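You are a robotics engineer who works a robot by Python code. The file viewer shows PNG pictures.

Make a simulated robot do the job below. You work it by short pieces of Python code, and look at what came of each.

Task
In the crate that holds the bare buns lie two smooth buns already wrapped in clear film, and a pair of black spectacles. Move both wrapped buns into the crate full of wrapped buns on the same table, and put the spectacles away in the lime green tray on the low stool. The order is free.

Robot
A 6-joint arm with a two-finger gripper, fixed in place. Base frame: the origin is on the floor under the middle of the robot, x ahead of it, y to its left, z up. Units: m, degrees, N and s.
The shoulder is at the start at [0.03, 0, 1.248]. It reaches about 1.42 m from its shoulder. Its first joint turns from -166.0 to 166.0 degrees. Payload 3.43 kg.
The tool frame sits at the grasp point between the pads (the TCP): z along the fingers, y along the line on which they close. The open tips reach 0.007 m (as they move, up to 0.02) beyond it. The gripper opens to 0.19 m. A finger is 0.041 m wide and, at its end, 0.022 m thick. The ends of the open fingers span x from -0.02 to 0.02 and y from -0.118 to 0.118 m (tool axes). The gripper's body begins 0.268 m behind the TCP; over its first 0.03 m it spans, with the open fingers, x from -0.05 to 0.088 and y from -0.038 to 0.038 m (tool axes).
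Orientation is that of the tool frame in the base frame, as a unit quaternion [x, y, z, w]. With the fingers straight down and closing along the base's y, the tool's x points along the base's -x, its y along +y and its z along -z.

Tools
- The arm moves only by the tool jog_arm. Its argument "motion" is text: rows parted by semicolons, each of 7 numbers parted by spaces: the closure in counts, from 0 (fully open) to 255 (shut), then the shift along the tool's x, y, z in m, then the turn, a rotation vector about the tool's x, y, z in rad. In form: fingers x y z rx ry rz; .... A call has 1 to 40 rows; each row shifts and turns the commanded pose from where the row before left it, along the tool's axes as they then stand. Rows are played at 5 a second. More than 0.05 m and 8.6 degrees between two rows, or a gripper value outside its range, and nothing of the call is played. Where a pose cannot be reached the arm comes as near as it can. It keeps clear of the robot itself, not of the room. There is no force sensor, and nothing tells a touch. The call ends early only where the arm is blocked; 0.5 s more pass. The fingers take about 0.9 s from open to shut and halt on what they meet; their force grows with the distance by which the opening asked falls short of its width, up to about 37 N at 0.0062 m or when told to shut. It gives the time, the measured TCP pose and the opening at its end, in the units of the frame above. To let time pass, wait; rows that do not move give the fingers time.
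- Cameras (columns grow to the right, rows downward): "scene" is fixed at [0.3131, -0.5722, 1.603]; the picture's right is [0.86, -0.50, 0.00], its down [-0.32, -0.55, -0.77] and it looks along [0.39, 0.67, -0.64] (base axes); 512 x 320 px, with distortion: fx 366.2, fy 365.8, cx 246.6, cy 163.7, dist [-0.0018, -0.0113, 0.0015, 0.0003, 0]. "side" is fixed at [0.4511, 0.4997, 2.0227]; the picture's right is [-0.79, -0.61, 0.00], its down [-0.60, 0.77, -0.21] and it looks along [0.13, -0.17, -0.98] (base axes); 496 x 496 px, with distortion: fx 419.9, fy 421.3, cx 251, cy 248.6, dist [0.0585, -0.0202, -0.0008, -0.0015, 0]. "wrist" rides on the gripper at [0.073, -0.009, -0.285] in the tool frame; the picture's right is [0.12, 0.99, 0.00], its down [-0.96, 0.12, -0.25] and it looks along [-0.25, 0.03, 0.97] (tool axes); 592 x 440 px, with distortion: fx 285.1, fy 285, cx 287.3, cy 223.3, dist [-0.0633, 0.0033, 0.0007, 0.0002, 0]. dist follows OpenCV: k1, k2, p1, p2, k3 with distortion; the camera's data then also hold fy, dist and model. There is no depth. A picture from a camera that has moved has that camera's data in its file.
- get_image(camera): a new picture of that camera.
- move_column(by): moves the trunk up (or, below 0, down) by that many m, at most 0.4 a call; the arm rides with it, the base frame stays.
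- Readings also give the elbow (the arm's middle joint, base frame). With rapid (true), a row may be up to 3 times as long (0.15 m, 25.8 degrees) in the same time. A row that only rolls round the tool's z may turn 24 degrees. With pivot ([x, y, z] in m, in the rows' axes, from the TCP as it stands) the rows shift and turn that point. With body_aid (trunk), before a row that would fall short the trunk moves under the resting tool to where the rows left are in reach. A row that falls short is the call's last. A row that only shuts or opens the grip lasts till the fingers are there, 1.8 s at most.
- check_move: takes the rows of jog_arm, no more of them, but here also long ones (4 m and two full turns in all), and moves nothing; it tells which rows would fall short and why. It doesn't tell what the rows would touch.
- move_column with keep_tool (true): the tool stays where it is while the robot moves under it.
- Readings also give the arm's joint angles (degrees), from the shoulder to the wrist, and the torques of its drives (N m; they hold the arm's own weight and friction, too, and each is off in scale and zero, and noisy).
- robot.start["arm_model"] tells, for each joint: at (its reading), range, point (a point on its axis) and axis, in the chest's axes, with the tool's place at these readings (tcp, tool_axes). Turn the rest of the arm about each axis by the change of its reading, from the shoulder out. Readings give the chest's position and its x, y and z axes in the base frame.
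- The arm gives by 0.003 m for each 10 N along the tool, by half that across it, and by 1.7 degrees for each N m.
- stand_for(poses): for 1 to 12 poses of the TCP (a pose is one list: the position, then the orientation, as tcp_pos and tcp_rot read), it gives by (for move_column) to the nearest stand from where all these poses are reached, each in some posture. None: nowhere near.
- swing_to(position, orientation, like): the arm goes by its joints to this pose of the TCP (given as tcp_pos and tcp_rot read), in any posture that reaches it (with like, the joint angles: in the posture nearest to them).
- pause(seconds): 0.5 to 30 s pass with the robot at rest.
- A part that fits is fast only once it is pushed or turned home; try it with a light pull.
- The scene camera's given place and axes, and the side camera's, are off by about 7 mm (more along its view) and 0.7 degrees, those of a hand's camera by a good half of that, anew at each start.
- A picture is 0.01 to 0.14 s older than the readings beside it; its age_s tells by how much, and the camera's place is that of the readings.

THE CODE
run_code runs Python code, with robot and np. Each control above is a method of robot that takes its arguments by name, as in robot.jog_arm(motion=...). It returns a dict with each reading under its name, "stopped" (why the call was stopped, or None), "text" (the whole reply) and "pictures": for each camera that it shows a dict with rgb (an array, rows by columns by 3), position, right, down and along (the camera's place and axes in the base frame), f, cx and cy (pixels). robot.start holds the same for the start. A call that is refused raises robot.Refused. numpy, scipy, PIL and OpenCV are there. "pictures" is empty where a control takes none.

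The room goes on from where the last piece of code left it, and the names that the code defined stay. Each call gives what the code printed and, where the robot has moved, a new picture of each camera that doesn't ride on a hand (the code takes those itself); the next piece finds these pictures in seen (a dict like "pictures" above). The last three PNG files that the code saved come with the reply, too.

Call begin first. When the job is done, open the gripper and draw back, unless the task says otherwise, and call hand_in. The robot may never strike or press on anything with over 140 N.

Request:
begin()

```text
The code runs in /workdir/runs/start0.
t: 0.0
tcp_pos: [0.6455, -0.0945, 1.0949]
tcp_rot: [0.0, 1.0, -0.001, 0.0]
grip_width: 0.1899
joint angles: [8.7, 23.1, 0.0, 107.0, 0.0, 49.9, -8.7]
joint torques: [-0.14, -36.58, 0.8, -10.62, 0.74, 0.09, 0.43]
elbow: [0.2916, -0.0408, 1.7553]
trunk travel left (down, up): [-0.225, 0.215]
chest position: [0.001, 0.0009, 1.2476]
chest axes: [[1.0, -0.0002, -0.0008], [0.0002, 1.0, 0.0], [0.0008, 0.0, 1.0]]
at 0 s; pictures: scene, side
```

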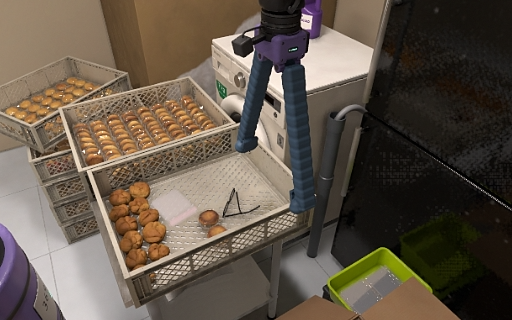

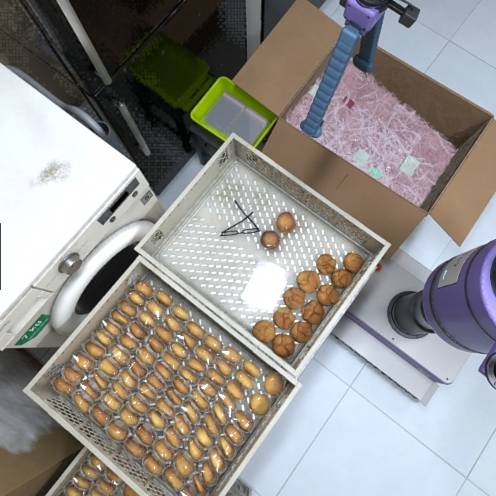

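```python
import numpy as np, cv2
from PIL import Image
print({k:v for k,v in robot.start.items() if k not in('pictures','text')})
print(robot.start['pictures'].keys())
for k,p in robot.start['pictures'].items():
    print(k,{a:b for a,b in p.items() if a!='rgb'})
r=robot.get_image(camera='wrist')
print({a:b for a,b in r['pictures']['wrist'].items() if a!='rgb'})
def save(img,name,box=None,s=2):
    if box is not None:
        img=img[box[1]:box[3],box[0]:box[2]]
    im=Image.fromarray(img).resize((int(img.shape[1]*s),int(img.shape[0]*s)),Image.BICUBIC)
    im.save(name)
save(r['pictures']['wrist']['rgb'],'w.png')
save(robot.start['pictures']['side']['rgb'],'side.png',s=2.4)
save(robot.start['pictures']['scene']['rgb'],'scene.png',s=3)
```

```text
{'stopped': None, 't': 0.0, 'tcp_pos': [0.6455, -0.0945, 1.0949], 'tcp_rot': [0.0, 1.0, -0.001, 0.0], 'grip_width': 0.1899, 'joint angles': [8.7, 23.1, 0.0, 107.0, 0.0, 49.9, -8.7], 'joint torques': [-0.14, -36.58, 0.8, -10.62, 0.74, 0.09, 0.43], 'elbow': [0.2916, -0.0408, 1.7553], 'trunk travel left (down, up)': [-0.225, 0.215], 'chest position': [0.001, 0.0009, 1.2476], 'chest axes': [[1.0, -0.0002, -0.0008], [0.0002, 1.0, 0.0], [0.0008, 0.0, 1.0]], 'arm_model': {'at': [8.68, 23.11, 0.0, 106.96, 0.0, 49.93, -8.67], 'range': [[-164.0, 164.0], [-84.0, 118.0], [0.0, 0.0], [2.0, 147.0], [-164.0, 164.0], [-115.0, 115.0], [-172.0, 172.0]], 'point': [[0.0292, 0.0, -0.1765], [0.029, 0.0, 0.0015], [0.0953, -0.0101, 0.1588], [0.2908, -0.04, 0.5083], [0.4235, -0.0603, 0.4543], [0.6449, -0.094, 0.2662], [0.6449, -0.094, 0.1962]], 'axis': [[0.0008, 0.0, -1.0], [0.1509, 0.9886, 0.0001], [0.0, 0.0, 0.0], [0.1509, 0.9886, 0.0001], [0.757, -0.1155, -0.6431], [0.1509, 0.9885, 0.0001], [0.0008, 0.0, -1.0]], 'slides': [False, False, False, False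, False, False, False], 'tcp': [0.6452, -0.094, -0.1488], 'tool_axes': [[-1.0, 0.0001, -0.0008], [0.0001, 1.0, 0.0], [0.0008, 0.0, -1.0]]}}
dict_keys(['scene', 'wrist', 'side'])
scene {'position': array([ 0.3131, -0.5722,  1.603 ]), 'right': array([ 0.8642, -0.5032,  0.    ]), 'down': array([-0.3213, -0.5517, -0.7697]), 'along': array([ 0.3873,  0.6651, -0.6384]), 'f': 366.2, 'cx': 246.6, 'cy': 163.7, 'fy': 365.8, 'dist': array([-0.0018, -0.0113,  0.0015,  0.0003,  0.    ]), 'model': 'radial', 'age_s': 0.095}
wrist {'position': array([ 0.5732, -0.102 ,  1.3801]), 'right': array([-0.1169,  0.9931,  0.    ]), 'down': array([0.9619, 0.1132, 0.2488]), 'along': array([ 0.2472,  0.0291, -0.9686]), 'f': 285.1, 'cx': 287.3, 'cy': 223.3, 'fy': 285.0, 'dist': array([-0.0633,  0.0033,  0.0007,  0.0002,  0.    ]), 'model': 'radial', 'age_s': 0.049}
side {'position': array([0.4511, 0.4997, 2.0227]), 'right': array([-0.7899, -0.6133,  0.    ]), 'down': array([-0.5992,  0.7717, -0.2131]), 'along': array([ 0.1307, -0.1683, -0.977 ]), 'f': 419.9, 'cx': 251.0, 'cy': 248.6, 'fy': 421.3, 'dist': array([ 0.0585, -0.0202, -0.0008, -0.0015,  0.    ]), 'model': 'radial', 'age_s': 0.113}
{'position': array([ 0.5732, -0.102 ,  1.3801]), 'right': array([-0.1169,  0.9931,  0.    ]), 'down': array([0.9619, 0.1132, 0.2488]), 'along': array([ 0.2472,  0.0291, -0.9686]), 'f': 285.1, 'cx': 287.3, 'cy': 223.3, 'fy': 285.0, 'dist': array([-0.0633,  0.0033,  0.0007,  0.0002,  0.    ]), 'model': 'radial', 'age_s': 0.049}
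at 0 s; pictures: w.png, side.png, scene.png
```

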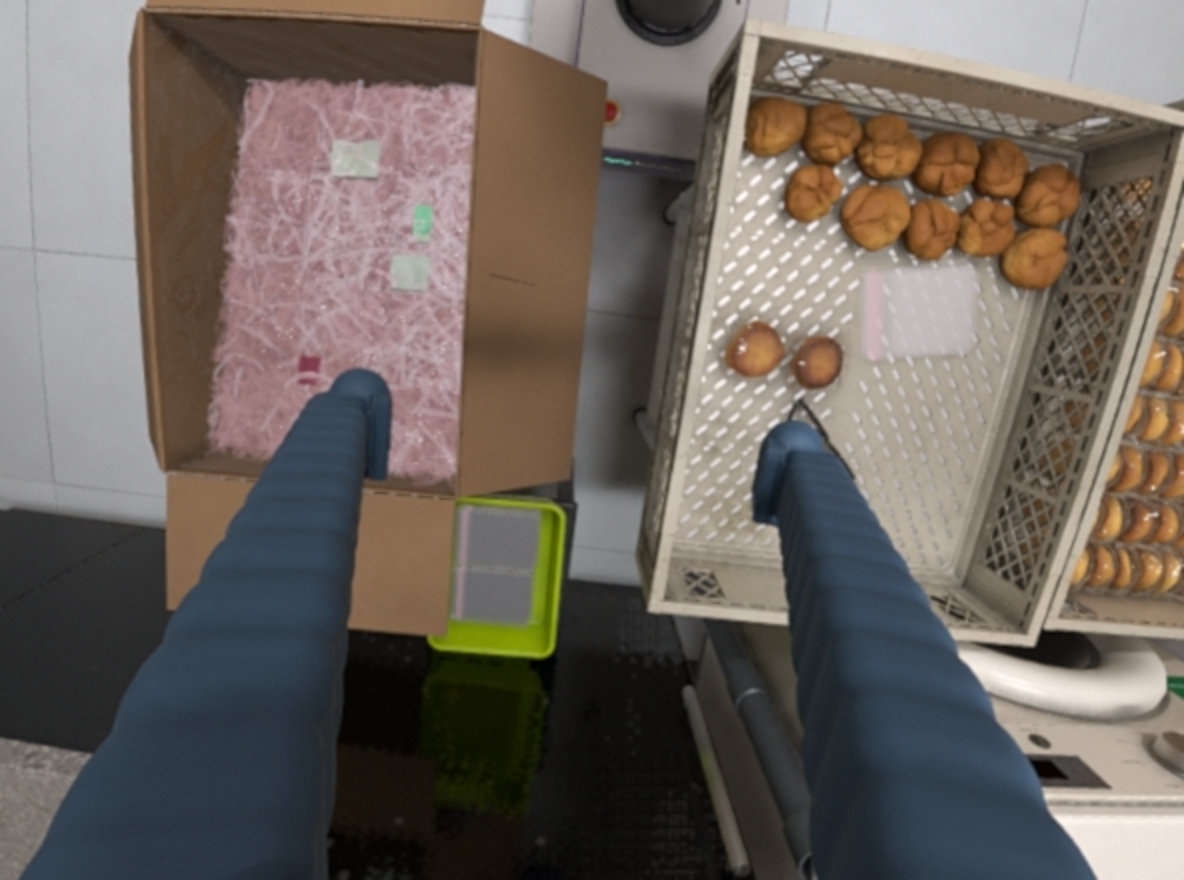

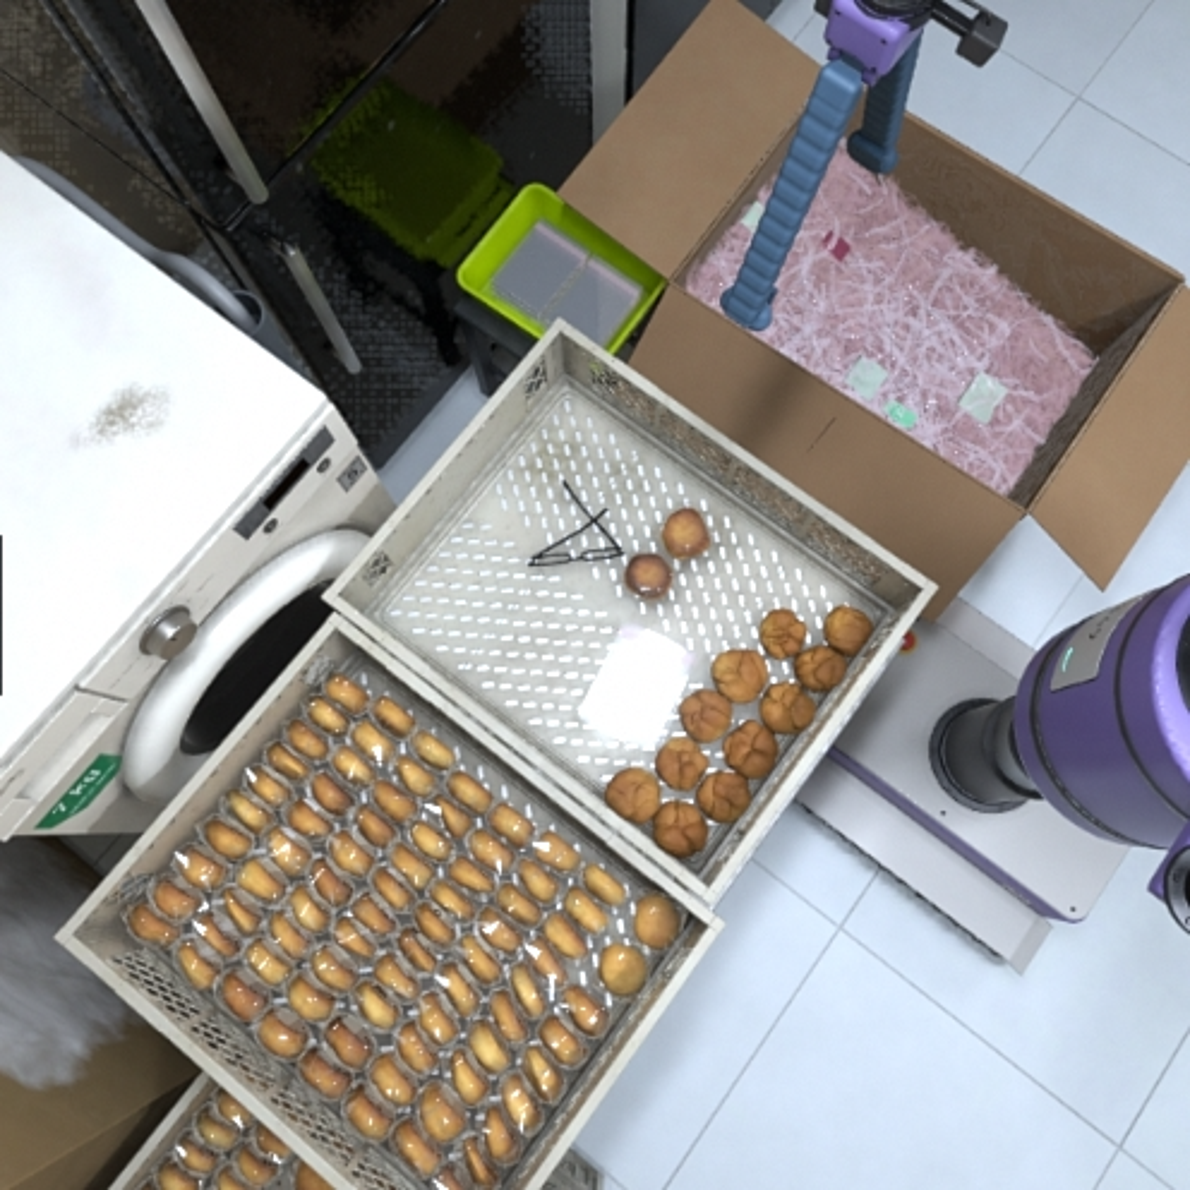

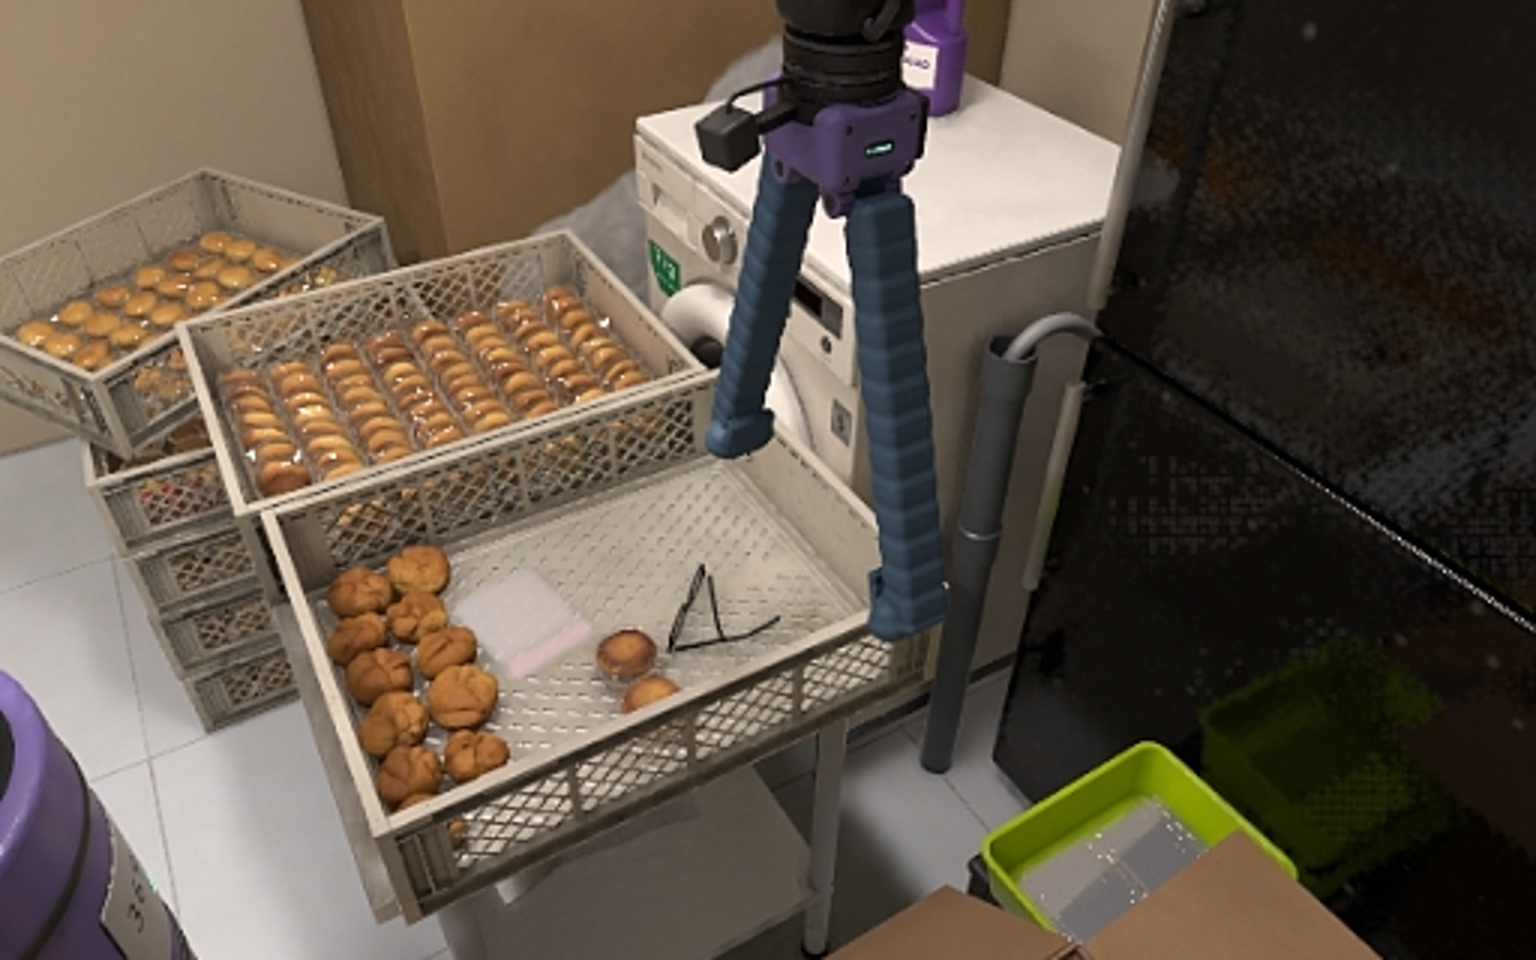

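```python
from scipy.spatial.transform import Rotation as Rot
def K(p): return np.array([[p['f'],0,p['cx']],[0,p.get('fy',p['f']),p['cy']],[0,0,1.]])
def ray(p,uv):
    n=cv2.undistortPoints(np.array([[uv]],float),K(p),np.array(p['dist'],float))[0,0]
    d=n[0]*np.array(p['right'])+n[1]*np.array(p['down'])+np.array(p['along'])
    return np.array(p['position'],float),d/np.linalg.norm(d)
def proj(p,X):
    X=np.atleast_2d(np.array(X,float))
    M=np.array([p['right'],p['down'],p['along']])
    c=(X-np.array(p['position']))@M.T
    uv,_=cv2.projectPoints(c,np.zeros(3),np.zeros(3),K(p),np.array(p['dist'],float))
    return uv[:,0].squeeze()
def tri(obs):
    A=np.zeros((3,3));b=np.zeros(3)
    for p,uv in obs:
        o,d=ray(p,uv);M=np.eye(3)-np.outer(d,d);A+=M;b+=M@o
    X=np.linalg.solve(A,b)
    return X,[np.round(proj(p,X)-np.array(uv),1).tolist() for p,uv in obs]
def onz(p,uv,z):
    o,d=ray(p,uv);return o+d*(z-o[2])/d[2]
np.set_printoptions(precision=4,suppress=True)
S0=robot.start['pictures']['scene'];D0=robot.start['pictures']['side'];W0=r['pictures']['wrist']
def q(u,v,s): return ((u+.5)/s-.5,(v+.5)/s-.5)
pts={
'bunA(dark)':[(S0,q(626,654,3)),(D0,q(648,575,2.4)),(W0,q(817,361,2))],
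'bunB':[(D0,q(686,533,2.4)),(W0,q(755,348,2))],
'crate1 near-right':[(S0,q(383,832,3)),(D0,q(936,585,2.4)),(W0,q(748,22,2))],
'crate1 far-right':[(D0,q(559,319,2.4)),(W0,q(648,612,2))],
'crate1 far-left':[(S0,q(722,373,3)),(D0,q(324,597,2.4)),(W0,q(1036,643,2))],
'crate1 near-left':[(S0,q(262,512,3)),(D0,q(711,904,2.4))],
'crate2 far-left':[(S0,q(570,230,3)),(D0,q(56,937,2.4))],
'crate2 near-right':[(S0,q(235,514,3)),(D0,q(724,923,2.4))],
'tray far left':[(S0,q(1146,742,3)),(D0,q(459,275,2.4)),(W0,q(553,655,2))],
'tray near left':[(S0,q(984,845,3)),(W0,q(563,504,2))],
'tray far right':[(D0,q(534,184,2.4)),(W0,q(432,648,2))],
'spec hinge':[(S0,q(671,650,3)),(D0,q(622,553,2.4)),(W0,q(801,402,2))],
'spec hinge2':[(S0,q(702,566,3)),(D0,q(531,563,2.4))],
'spec tip':[(S0,q(778,618,3)),(D0,q(565,483,2.4))],
'box corner':[(S0,q(1083,958,3)),(D0,q(669,281,2.4)),(W0,q(458,497,2))],
'box flap':[(S0,q(1238,832,3)),(D0,q(560,192,2.4)),(W0,q(446,636,2))],
}
for k,v in pts.items(): print(k,*tri(v))
```

```text
bunA(dark) [0.6086 0.2039 0.6841] [[-2.4, 1.4], [-1.3, -2.1], [0.9, 0.6]]
bunB [0.5993 0.1248 0.6731] [[-0.7, -0.4], [0.0, -1.1]]
crate1 near-right [0.3086 0.0251 0.8089] [[-4.2, 1.6], [-2.2, -2.4], [0.7, 0.8]]
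crate1 far-right [0.8993 0.0238 0.794 ] [[-1.3, -2.3], [1.3, -3.3]]
crate1 far-left [0.898  0.4985 0.7973] [[-2.1, -0.2], [-2.2, -2.4], [-2.0, -1.5]]
crate1 near-left [0.3065 0.4976 0.808 ] [[-4.0, 0.6], [-3.3, -3.2]]
crate2 far-left [0.8808 0.9795 0.7962] [[-3.1, 1.1], [-3.7, -4.6]]
crate2 near-right [0.2814 0.5053 0.8107] [[-3.5, 0.5], [-3.0, -2.8]]
tray far left [ 1.2088 -0.0678  0.4481] [[-0.8, 0.0], [-1.2, -2.1], [0.3, -1.7]]
tray near left [ 0.9164 -0.086   0.4639] [[-2.1, 0.6], [-1.1, 2.0]]
tray far right [ 1.2184 -0.2881  0.4449] [[-0.7, -3.3], [2.3, -2.8]]
spec hinge [0.6605 0.1984 0.669 ] [[-2.5, 1.0], [-2.1, -2.4], [0.1, -0.5]]
spec hinge2 [0.7485 0.2887 0.683 ] [[-2.8, 1.1], [-2.0, -2.6]]
spec tip [0.7829 0.1694 0.6818] [[-2.9, 1.2], [-1.9, -2.7]]
box corner [ 0.9042 -0.256   0.4946] [[-1.7, 0.8], [-1.0, -1.8], [0.3, -0.4]]
box flap [ 1.1267 -0.2497  0.5466] [[-1.3, 0.4], [-1.1, -2.9], [1.0, -1.8]]
at 0 s; pictures: none, as the robot has not moved
```

```python
state={'pos':np.array(robot.start['tcp_pos']),'rot':Rot.from_quat(robot.start['tcp_rot']),'g':0}
def upd(r):
    state['pos']=np.array(r['tcp_pos']);state['rot']=Rot.from_quat(r['tcp_rot']);state['r']=r
RD=Rot.from_quat([0,1,0,0])
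def Rz(deg): return Rot.from_euler('z',deg,degrees=True)
def down(yaw=0): return Rz(yaw)*RD
def rows_to(pos,rot,g,step=0.04,astep=7,p0=None,r0=None):
    p0=state['pos'] if p0 is None else p0; r0=state['rot'] if r0 is None else r0
    pos=np.array(pos,float)
    dv=(r0.inv()*rot).as_rotvec()
    n=int(max(1,np.ceil(np.linalg.norm(pos-p0)/step),np.ceil(np.degrees(np.linalg.norm(dv))/astep)))
    rows=[]
    for i in range(n):
        Ri=r0*Rot.from_rotvec(dv*i/n)
        d=Ri.inv().apply((pos-p0)/n)
        rows.append([g,*d,*(dv/n)])
    return rows
def fmt(rows): return '; '.join('%d '%round(r[0])+' '.join('%.5f'%v for v in r[1:]) for r in rows)
def show(r):
    print('t',r['t'],'pos',r['tcp_pos'],'rot',r['tcp_rot'],'w',r['grip_width'],'stopped',r['stopped'],'J',r['joint angles'],'T',r['joint torques'])
def go(pos,rot=None,g=None,step=0.04,astep=7,quiet=False,**kw):
    rot=state['rot'] if rot is None else rot
    if g is not None: state['g']=g
    rows=rows_to(pos,rot,state['g'],step,astep)
    for i in range(0,len(rows),40):
        r=robot.jog_arm(motion=fmt(rows[i:i+40]),**kw);upd(r)
        if r['stopped']: break
    if not quiet or r['stopped']: show(r)
    return r
def grip(g,n=1):
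    state['g']=g
    r=robot.jog_arm(motion=fmt([[g,0,0,0,0,0,0]]*n));upd(r);show(r);return r
def pic(cam='wrist'):
    return robot.get_image(camera=cam)['pictures'][cam]
r=go([0.62,0.0,1.0],down(0))
r=go([0.62,0.2,0.90],down(0))
print(r['text'])
W1=pic();save(W1['rgb'],'w.png')
```

```text
t 2.1 pos [0.6199, 0.0024, 1.0006] rot [0.0, 1.0, -0.001, -0.001] w 0.1899 stopped None J [-0.2, 26.9, 0.0, 116.6, 0.0, 36.5, 0.2] T [1.2, -37.13, 0.36, -8.12, 0.71, -0.06, 0.49]
t 3.7 pos [0.6195, 0.1981, 0.901] rot [0.001, 1.0, -0.004, -0.001] w 0.1899 stopped None J [-18.9, 37.1, 0.0, 114.6, -0.9, 28.5, 19.8] T [-0.06, -42.35, 1.45, -8.14, 0.42, 0.29, 0.64]
t: 3.7
tcp_pos: [0.6195, 0.1981, 0.901]
tcp_rot: [0.001, 1.0, -0.004, -0.001]
grip_width: 0.1899
joint angles: [-18.9, 37.1, 0.0, 114.6, -0.9, 28.5, 19.8]
joint torques: [-0.06, -42.35, 1.45, -8.14, 0.42, 0.29, 0.64]
elbow: [0.3906, 0.124, 1.6732]
joints allow a turn about the tool's z of: [150.0, -190.0]
trunk travel left (down, up): [-0.225, 0.215]
chest position: [0.001, 0.0005, 1.2476]
chest axes: [[1.0, -0.0002, -0.0007], [0.0002, 1.0, 0.0004], [0.0007, -0.0004, 1.0]]
at 4 s; pictures: scene, side, w.png
```

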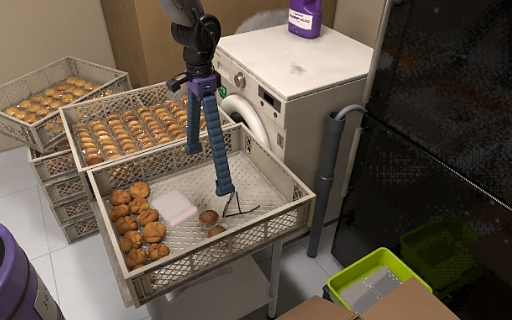

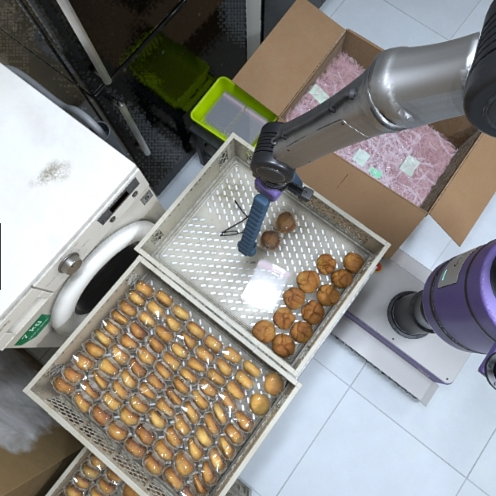

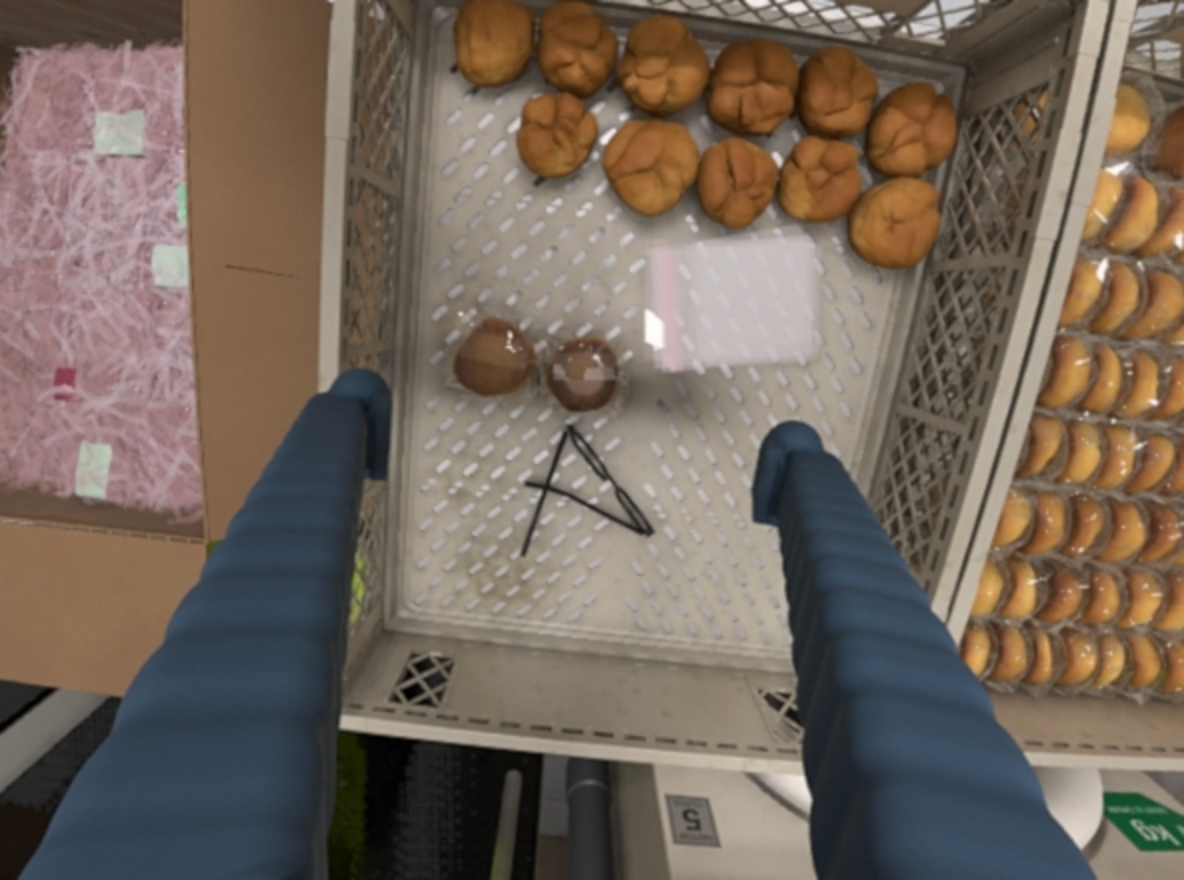

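```python
save(W1['rgb'],'a.png',box=(200,130,360,300),s=6)
r=go([0.62,0.36,0.90],down(0))
W2=pic();save(W2['rgb'],'b.png')
r=go([0.55,0.72,0.93],down(0))
W3=pic();save(W3['rgb'],'c.png')
```

```text
t 5.1 pos [0.623, 0.362, 0.9043] rot [0.001, 1.0, 0.002, 0.0] w 0.1899 stopped None J [-31.5, 41.2, 0.0, 103.9, 0.2, 34.8, 31.4] T [-0.8, -45.92, 1.78, -8.14, 0.5, 0.1, 0.45]
t 7.6 pos [0.5483, 0.7181, 0.9295] rot [0.001, 1.0, 0.004, 0.001] w 0.1899 stopped None J [-54.2, 55.0, 0.0, 67.3, 0.2, 57.3, 54.2] T [-0.16, -57.81, 2.14, -12.15, 0.74, 0.07, 0.24]
at 8 s; pictures: scene, side, a.png, b.png, c.png
```

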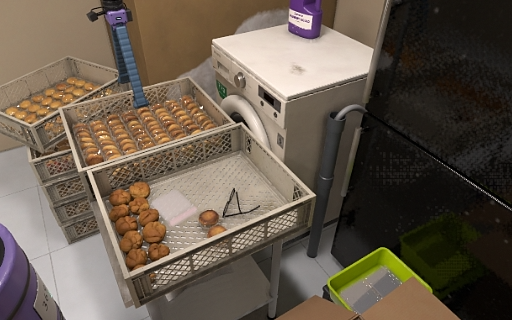

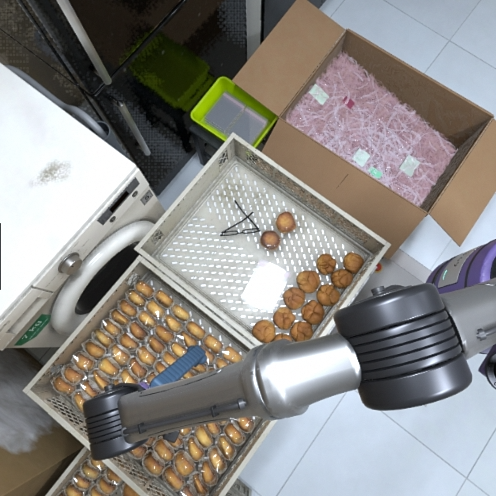

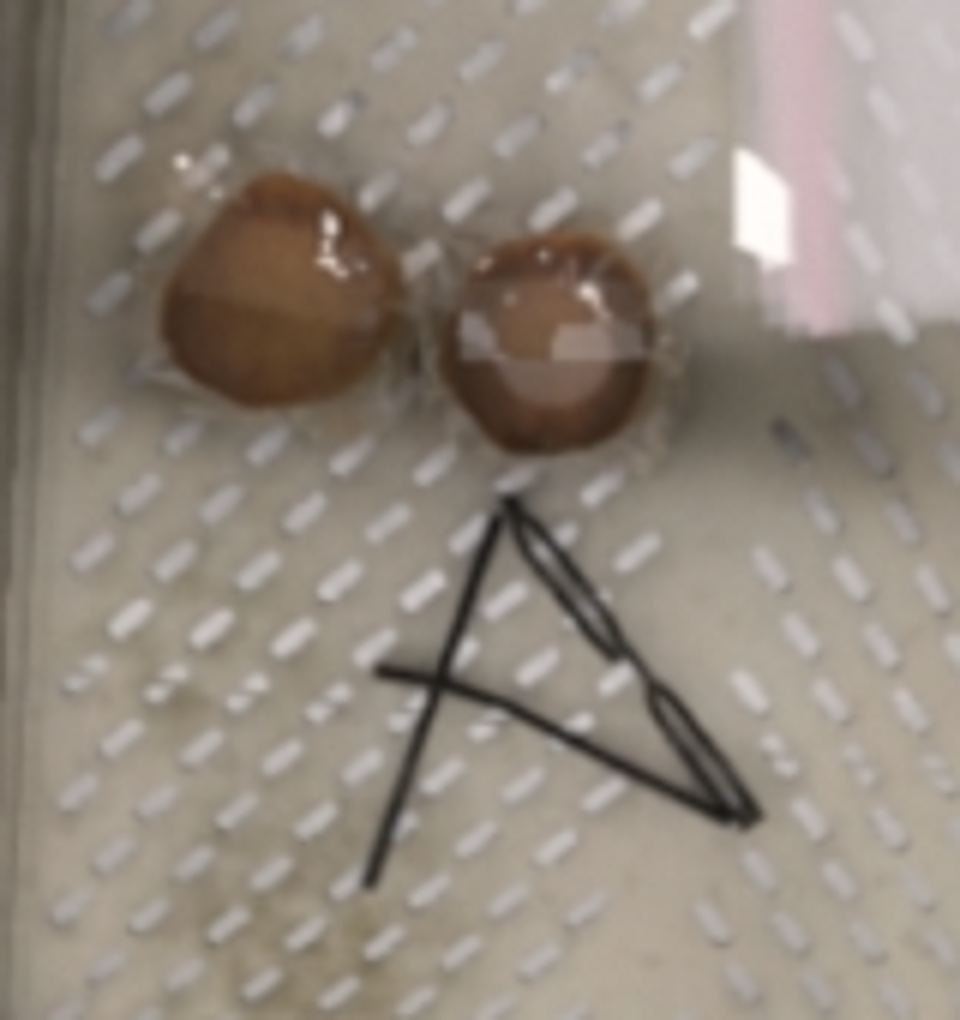

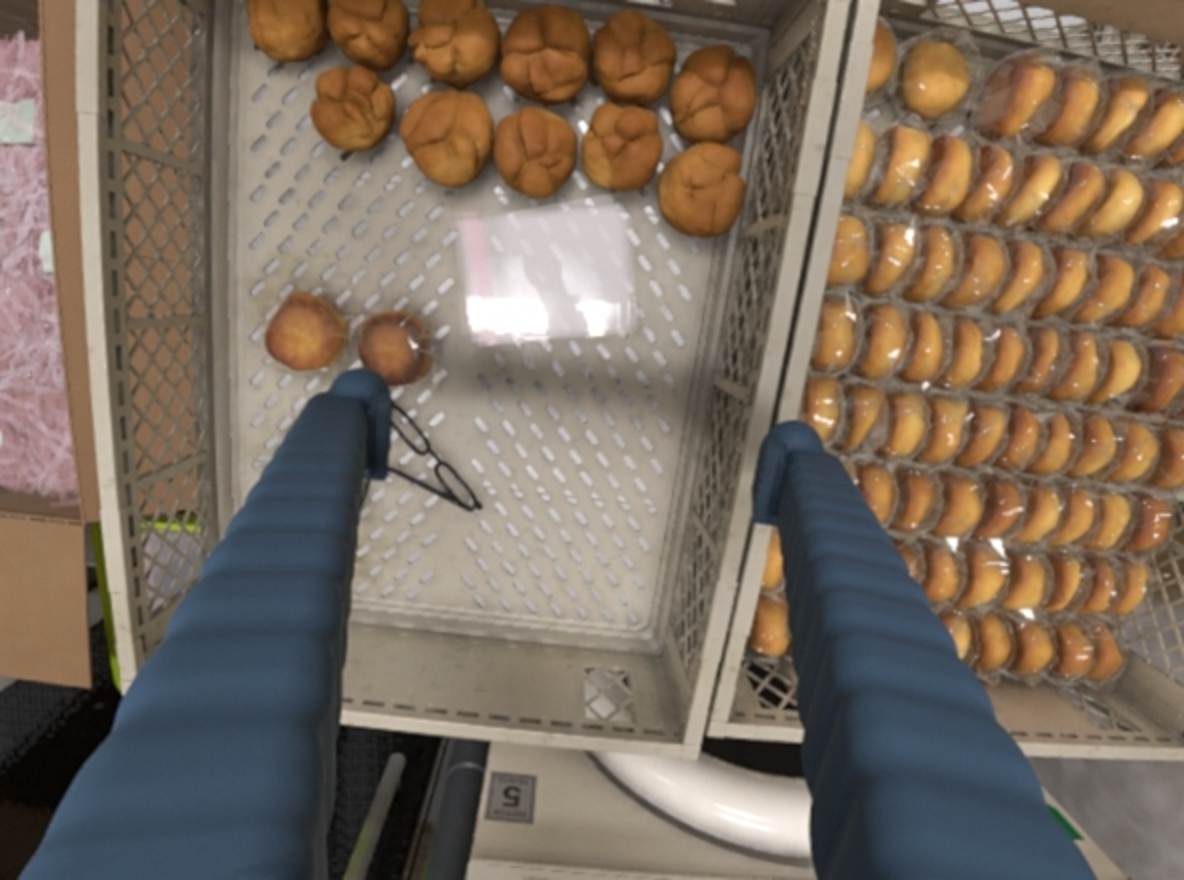

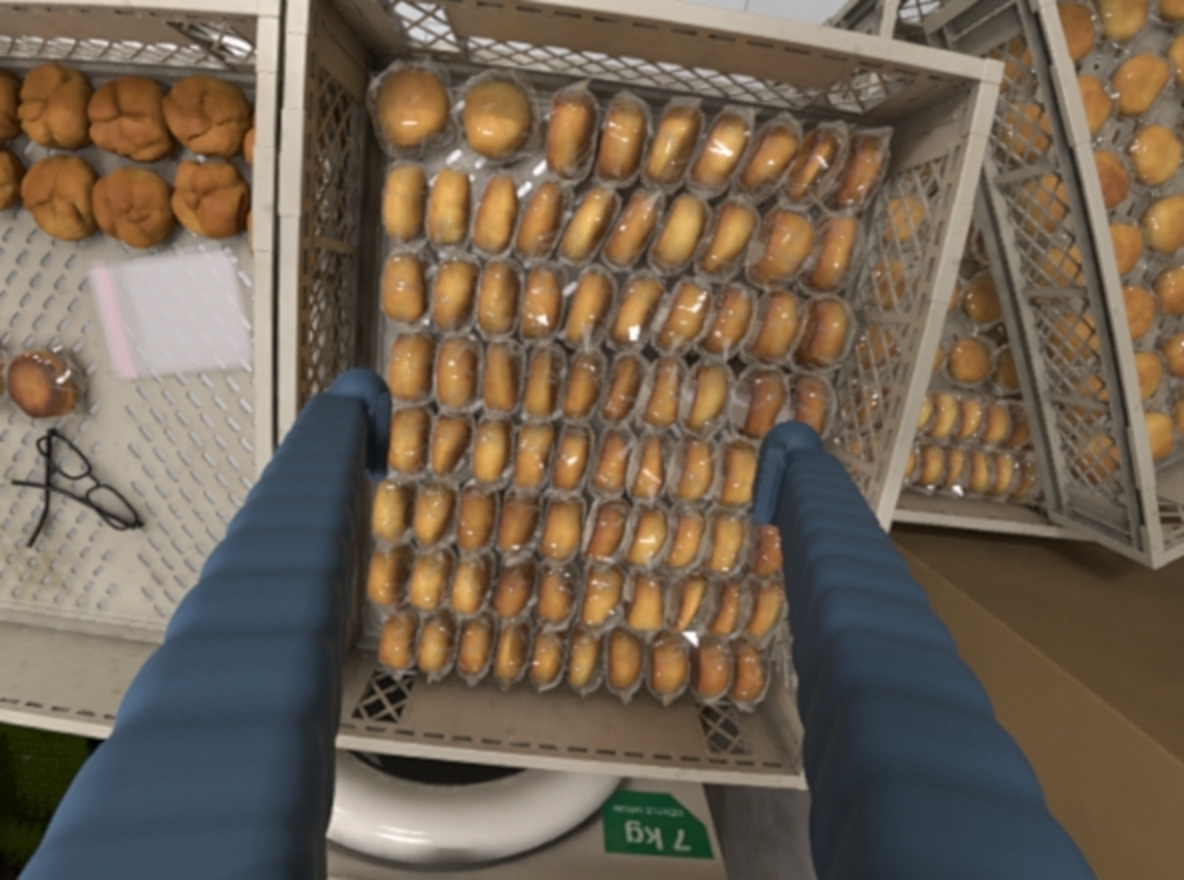

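```python
def qa(u,v): 
    a=q(u,v,6);return (a[0]+200,a[1]+130)
pts={
'bunA':[(W0,q(817,361,2)),(W1,qa(549,342)),(W2,q(394,347,2)),(W3,q(42,383,2))],
'bunB':[(W0,q(755,348,2)),(W1,qa(281,293)),(W2,q(305,331,2))],
'hinge1':[(W0,q(801,402,2)),(W1,qa(508,500)),(W3,q(53,431,2))],
'hinge2':[(W1,qa(758,818)),(W2,q(480,507,2)),(W3,q(142,526,2))],
'tip1':[(W1,qa(369,885)),(W3,q(30,545,2))],
'tip2':[(W1,qa(377,669)),(W3,q(14,482,2))],
'bag corner':[(W0,q(866,360,2)),(W1,q(662,372,2)),(W2,q(477,345,2)),(W3,q(117,379,2))],
'flat bun2':[(W2,q(935,78,2)),(W3,q(496,118,2))],
'row2 bun2':[(W2,q(903,166,2)),(W3,q(447,206,2))],
'row3 bun3':[(W2,q(937,268,2)),(W3,q(497,299,2))],
'crate1 farleft':[(W0,q(1036,643,2)),(W2,q(699,757,2))],
}
for k,v in pts.items(): print(k,*tri(v))
save(W3['rgb'],'c.png',box=(170,20,460,370),s=3.5)
```

```text
bunA [0.6056 0.2007 0.6854] [[0.1, -0.7], [-0.3, -0.2], [0.1, 0.2], [0.2, 0.8]]
bunB [0.6007 0.1212 0.6856] [[0.1, -0.3], [-0.3, -0.1], [0.2, 0.5]]
hinge1 [0.6582 0.1954 0.6733] [[-0.2, -1.3], [0.2, 0.7], [0.0, 0.9]]
hinge2 [0.7496 0.2863 0.6747] [[-0.0, -0.5], [0.1, 0.1], [0.0, 0.3]]
tip1 [0.7821 0.1653 0.6875] [[-0.0, -0.5], [0.0, 0.4]]
tip2 [0.7099 0.1612 0.6911] [[-0.0, -0.1], [0.1, 0.0]]
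bag corner [0.597  0.2707 0.6711] [[0.7, -0.7], [-0.9, -0.3], [-0.2, 0.1], [0.7, 1.0]]
flat bun2 [0.3289 0.6277 0.6843] [[0.1, -0.5], [0.1, 0.5]]
row2 bun2 [0.41   0.5985 0.7162] [[0.1, -0.9], [0.1, 0.8]]
row3 bun3 [0.4813 0.6463 0.7143] [[0.1, -1.4], [0.2, 1.3]]
crate1 farleft [0.8987 0.4991 0.804 ] [[0.1, 0.3], [-0.1, -0.4]]
at 8 s; pictures: c.png
```

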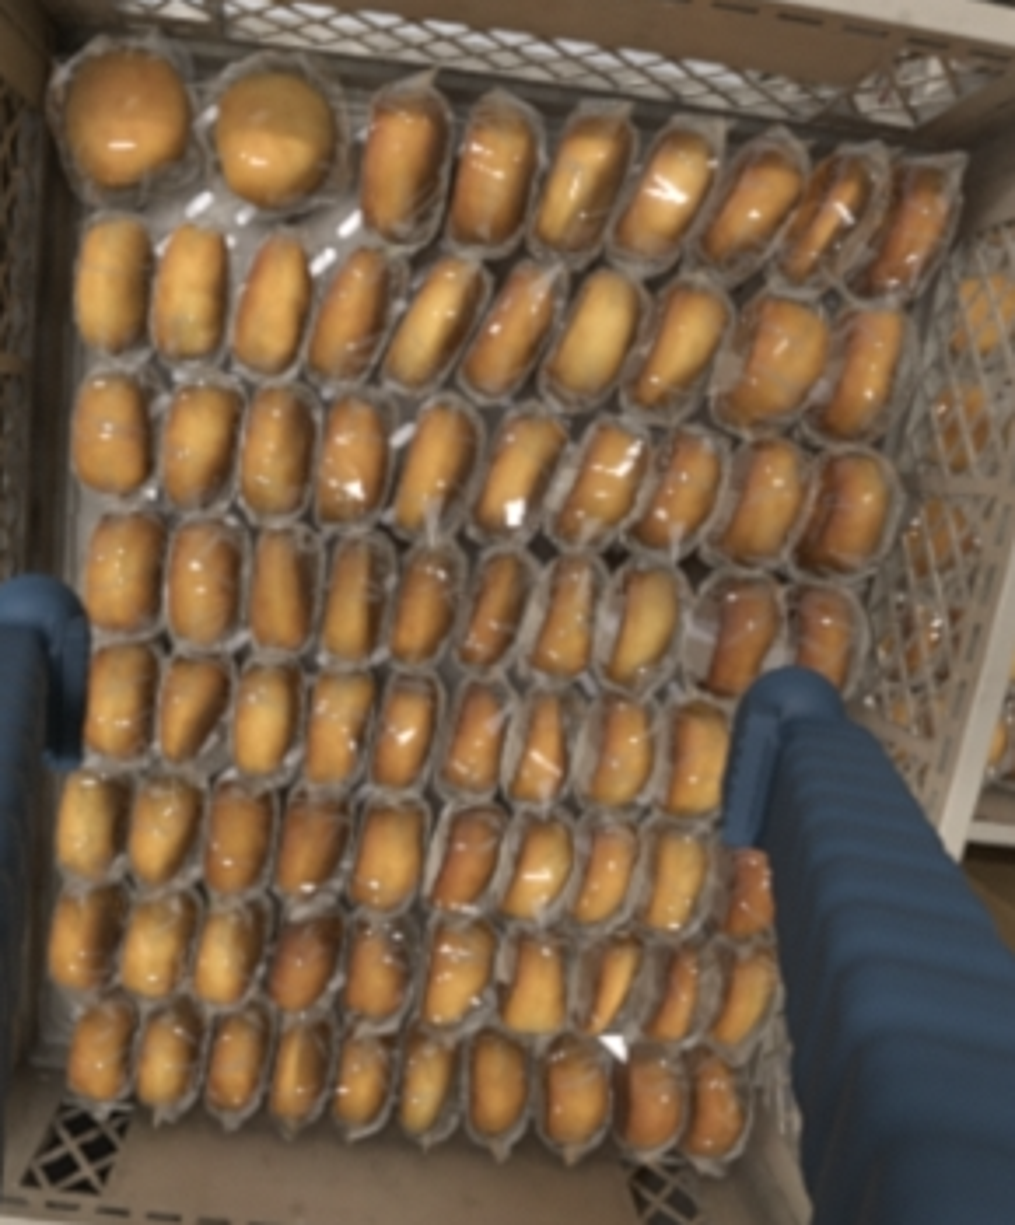

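```python
r=go([0.55,0.55,0.93],down(0),quiet=True); W4=pic()
r=go([0.66,0.25,0.88],down(-45),quiet=True); W5=pic()
r=go([0.66,0.20,0.86],down(-90),quiet=True); W6=pic()
r=go([0.62,0.20,0.88],down(0),quiet=True); W7=pic()
r=go([0.66,0.20,0.86],down(45),quiet=True); W8=pic()
r=go([0.62,0.18,0.86],down(90)); W9=pic()
cal=[];GP={}
for g in (60,110,130,150,170,200,230,255):
    r=grip(g);cal.append((g,r['grip_width']));GP[g]=(pic(),pic('scene'))
print(cal)
grip(110)
save(W6['rgb'],'a.png');save(W9['rgb'],'b.png')
save(np.hstack([GP[g][1]['rgb'][60:230,160:280] for g in (60,150,255)]),'c.png',s=4)
```

```text
t 19.9 pos [0.6197, 0.1832, 0.8591] rot [-0.706, 0.708, 0.0, 0.004] w 0.1899 stopped None J [-17.0, 40.3, 0.0, 116.6, 0.8, 22.7, -73.6] T [0.84, -43.9, 1.97, -6.47, 0.65, 0.15, 0.31]
t 20.5 pos [0.6202, 0.1837, 0.8587] rot [-0.706, 0.708, 0.002, 0.002] w 0.1455 stopped None J [-17.1, 40.4, 0.0, 116.2, 0.5, 23.2, -73.3] T [0.34, -42.42, 0.92, -5.91, 0.43, 0.1, 0.48]
t 21.2 pos [0.62, 0.1819, 0.8582] rot [-0.707, 0.707, -0.001, 0.002] w 0.1082 stopped None J [-17.2, 40.4, 0.0, 116.4, -0.1, 23.0, -72.7] T [0.63, -44.24, 0.94, -5.98, 0.68, 0.15, 0.36]
t 21.7 pos [0.6198, 0.1829, 0.8592] rot [-0.707, 0.707, 0.0, 0.001] w 0.0932 stopped None J [-17.2, 40.3, 0.0, 116.4, 0.0, 23.1, -72.7] T [-0.18, -43.55, 2.01, -6.53, 0.62, 0.05, 0.47]
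t 22.3 pos [0.6189, 0.1806, 0.8597] rot [-0.707, 0.707, 0.0, 0.001] w 0.0786 stopped None J [-17.2, 40.4, 0.0, 116.2, 0.0, 23.3, -72.8] T [-0.61, -45.01, 0.9, -5.77, 0.64, 0.01, 0.19]
t 22.9 pos [0.6201, 0.1833, 0.8589] rot [0.707, -0.707, 0.001, 0.001] w 0.0631 stopped None J [-17.2, 40.4, 0.0, 116.1, 0.0, 23.4, -72.8] T [-0.61, -44.05, 1.52, -6.15, 0.7, -0.06, 0.26]
t 23.5 pos [0.6182, 0.1836, 0.8589] rot [0.707, -0.707, 0.001, 0.001] w 0.0413 stopped None J [-17.2, 40.4, 0.0, 116.2, 0.1, 23.4, -72.8] T [-0.13, -44.88, 1.62, -6.24, 0.71, 0.21, 0.38]
t 24.1 pos [0.6193, 0.1823, 0.8583] rot [0.707, -0.707, 0.0, 0.001] w 0.0185 stopped None J [-17.2, 40.4, 0.0, 116.0, 0.1, 23.6, -72.9] T [0.72, -43.45, 1.02, -6.43, 0.37, 0.08, 0.26]
t 24.7 pos [0.6198, 0.1804, 0.8589] rot [0.707, -0.707, 0.004, -0.001] w 0.0 stopped None J [-17.4, 40.3, 0.0, 116.5, -0.8, 23.0, -71.8] T [-0.34, -44.33, 0.86, -5.41, 0.76, 0.08, 0.26]
[(60, 0.1455), (110, 0.1082), (130, 0.0932), (150, 0.0786), (170, 0.0631), (200, 0.0413), (230, 0.0185), (255, 0.0)]
t 25.8 pos [0.6199, 0.1809, 0.8588] rot [0.708, -0.706, 0.002, -0.003] w 0.1075 stopped None J [-17.3, 40.3, 0.0, 116.5, -0.1, 22.8, -72.8] T [0.32, -44.0, 0.85, -5.61, 0.61, 0.0, 0.43]
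at 26 s; pictures: scene, side, a.png, b.png, c.png
```

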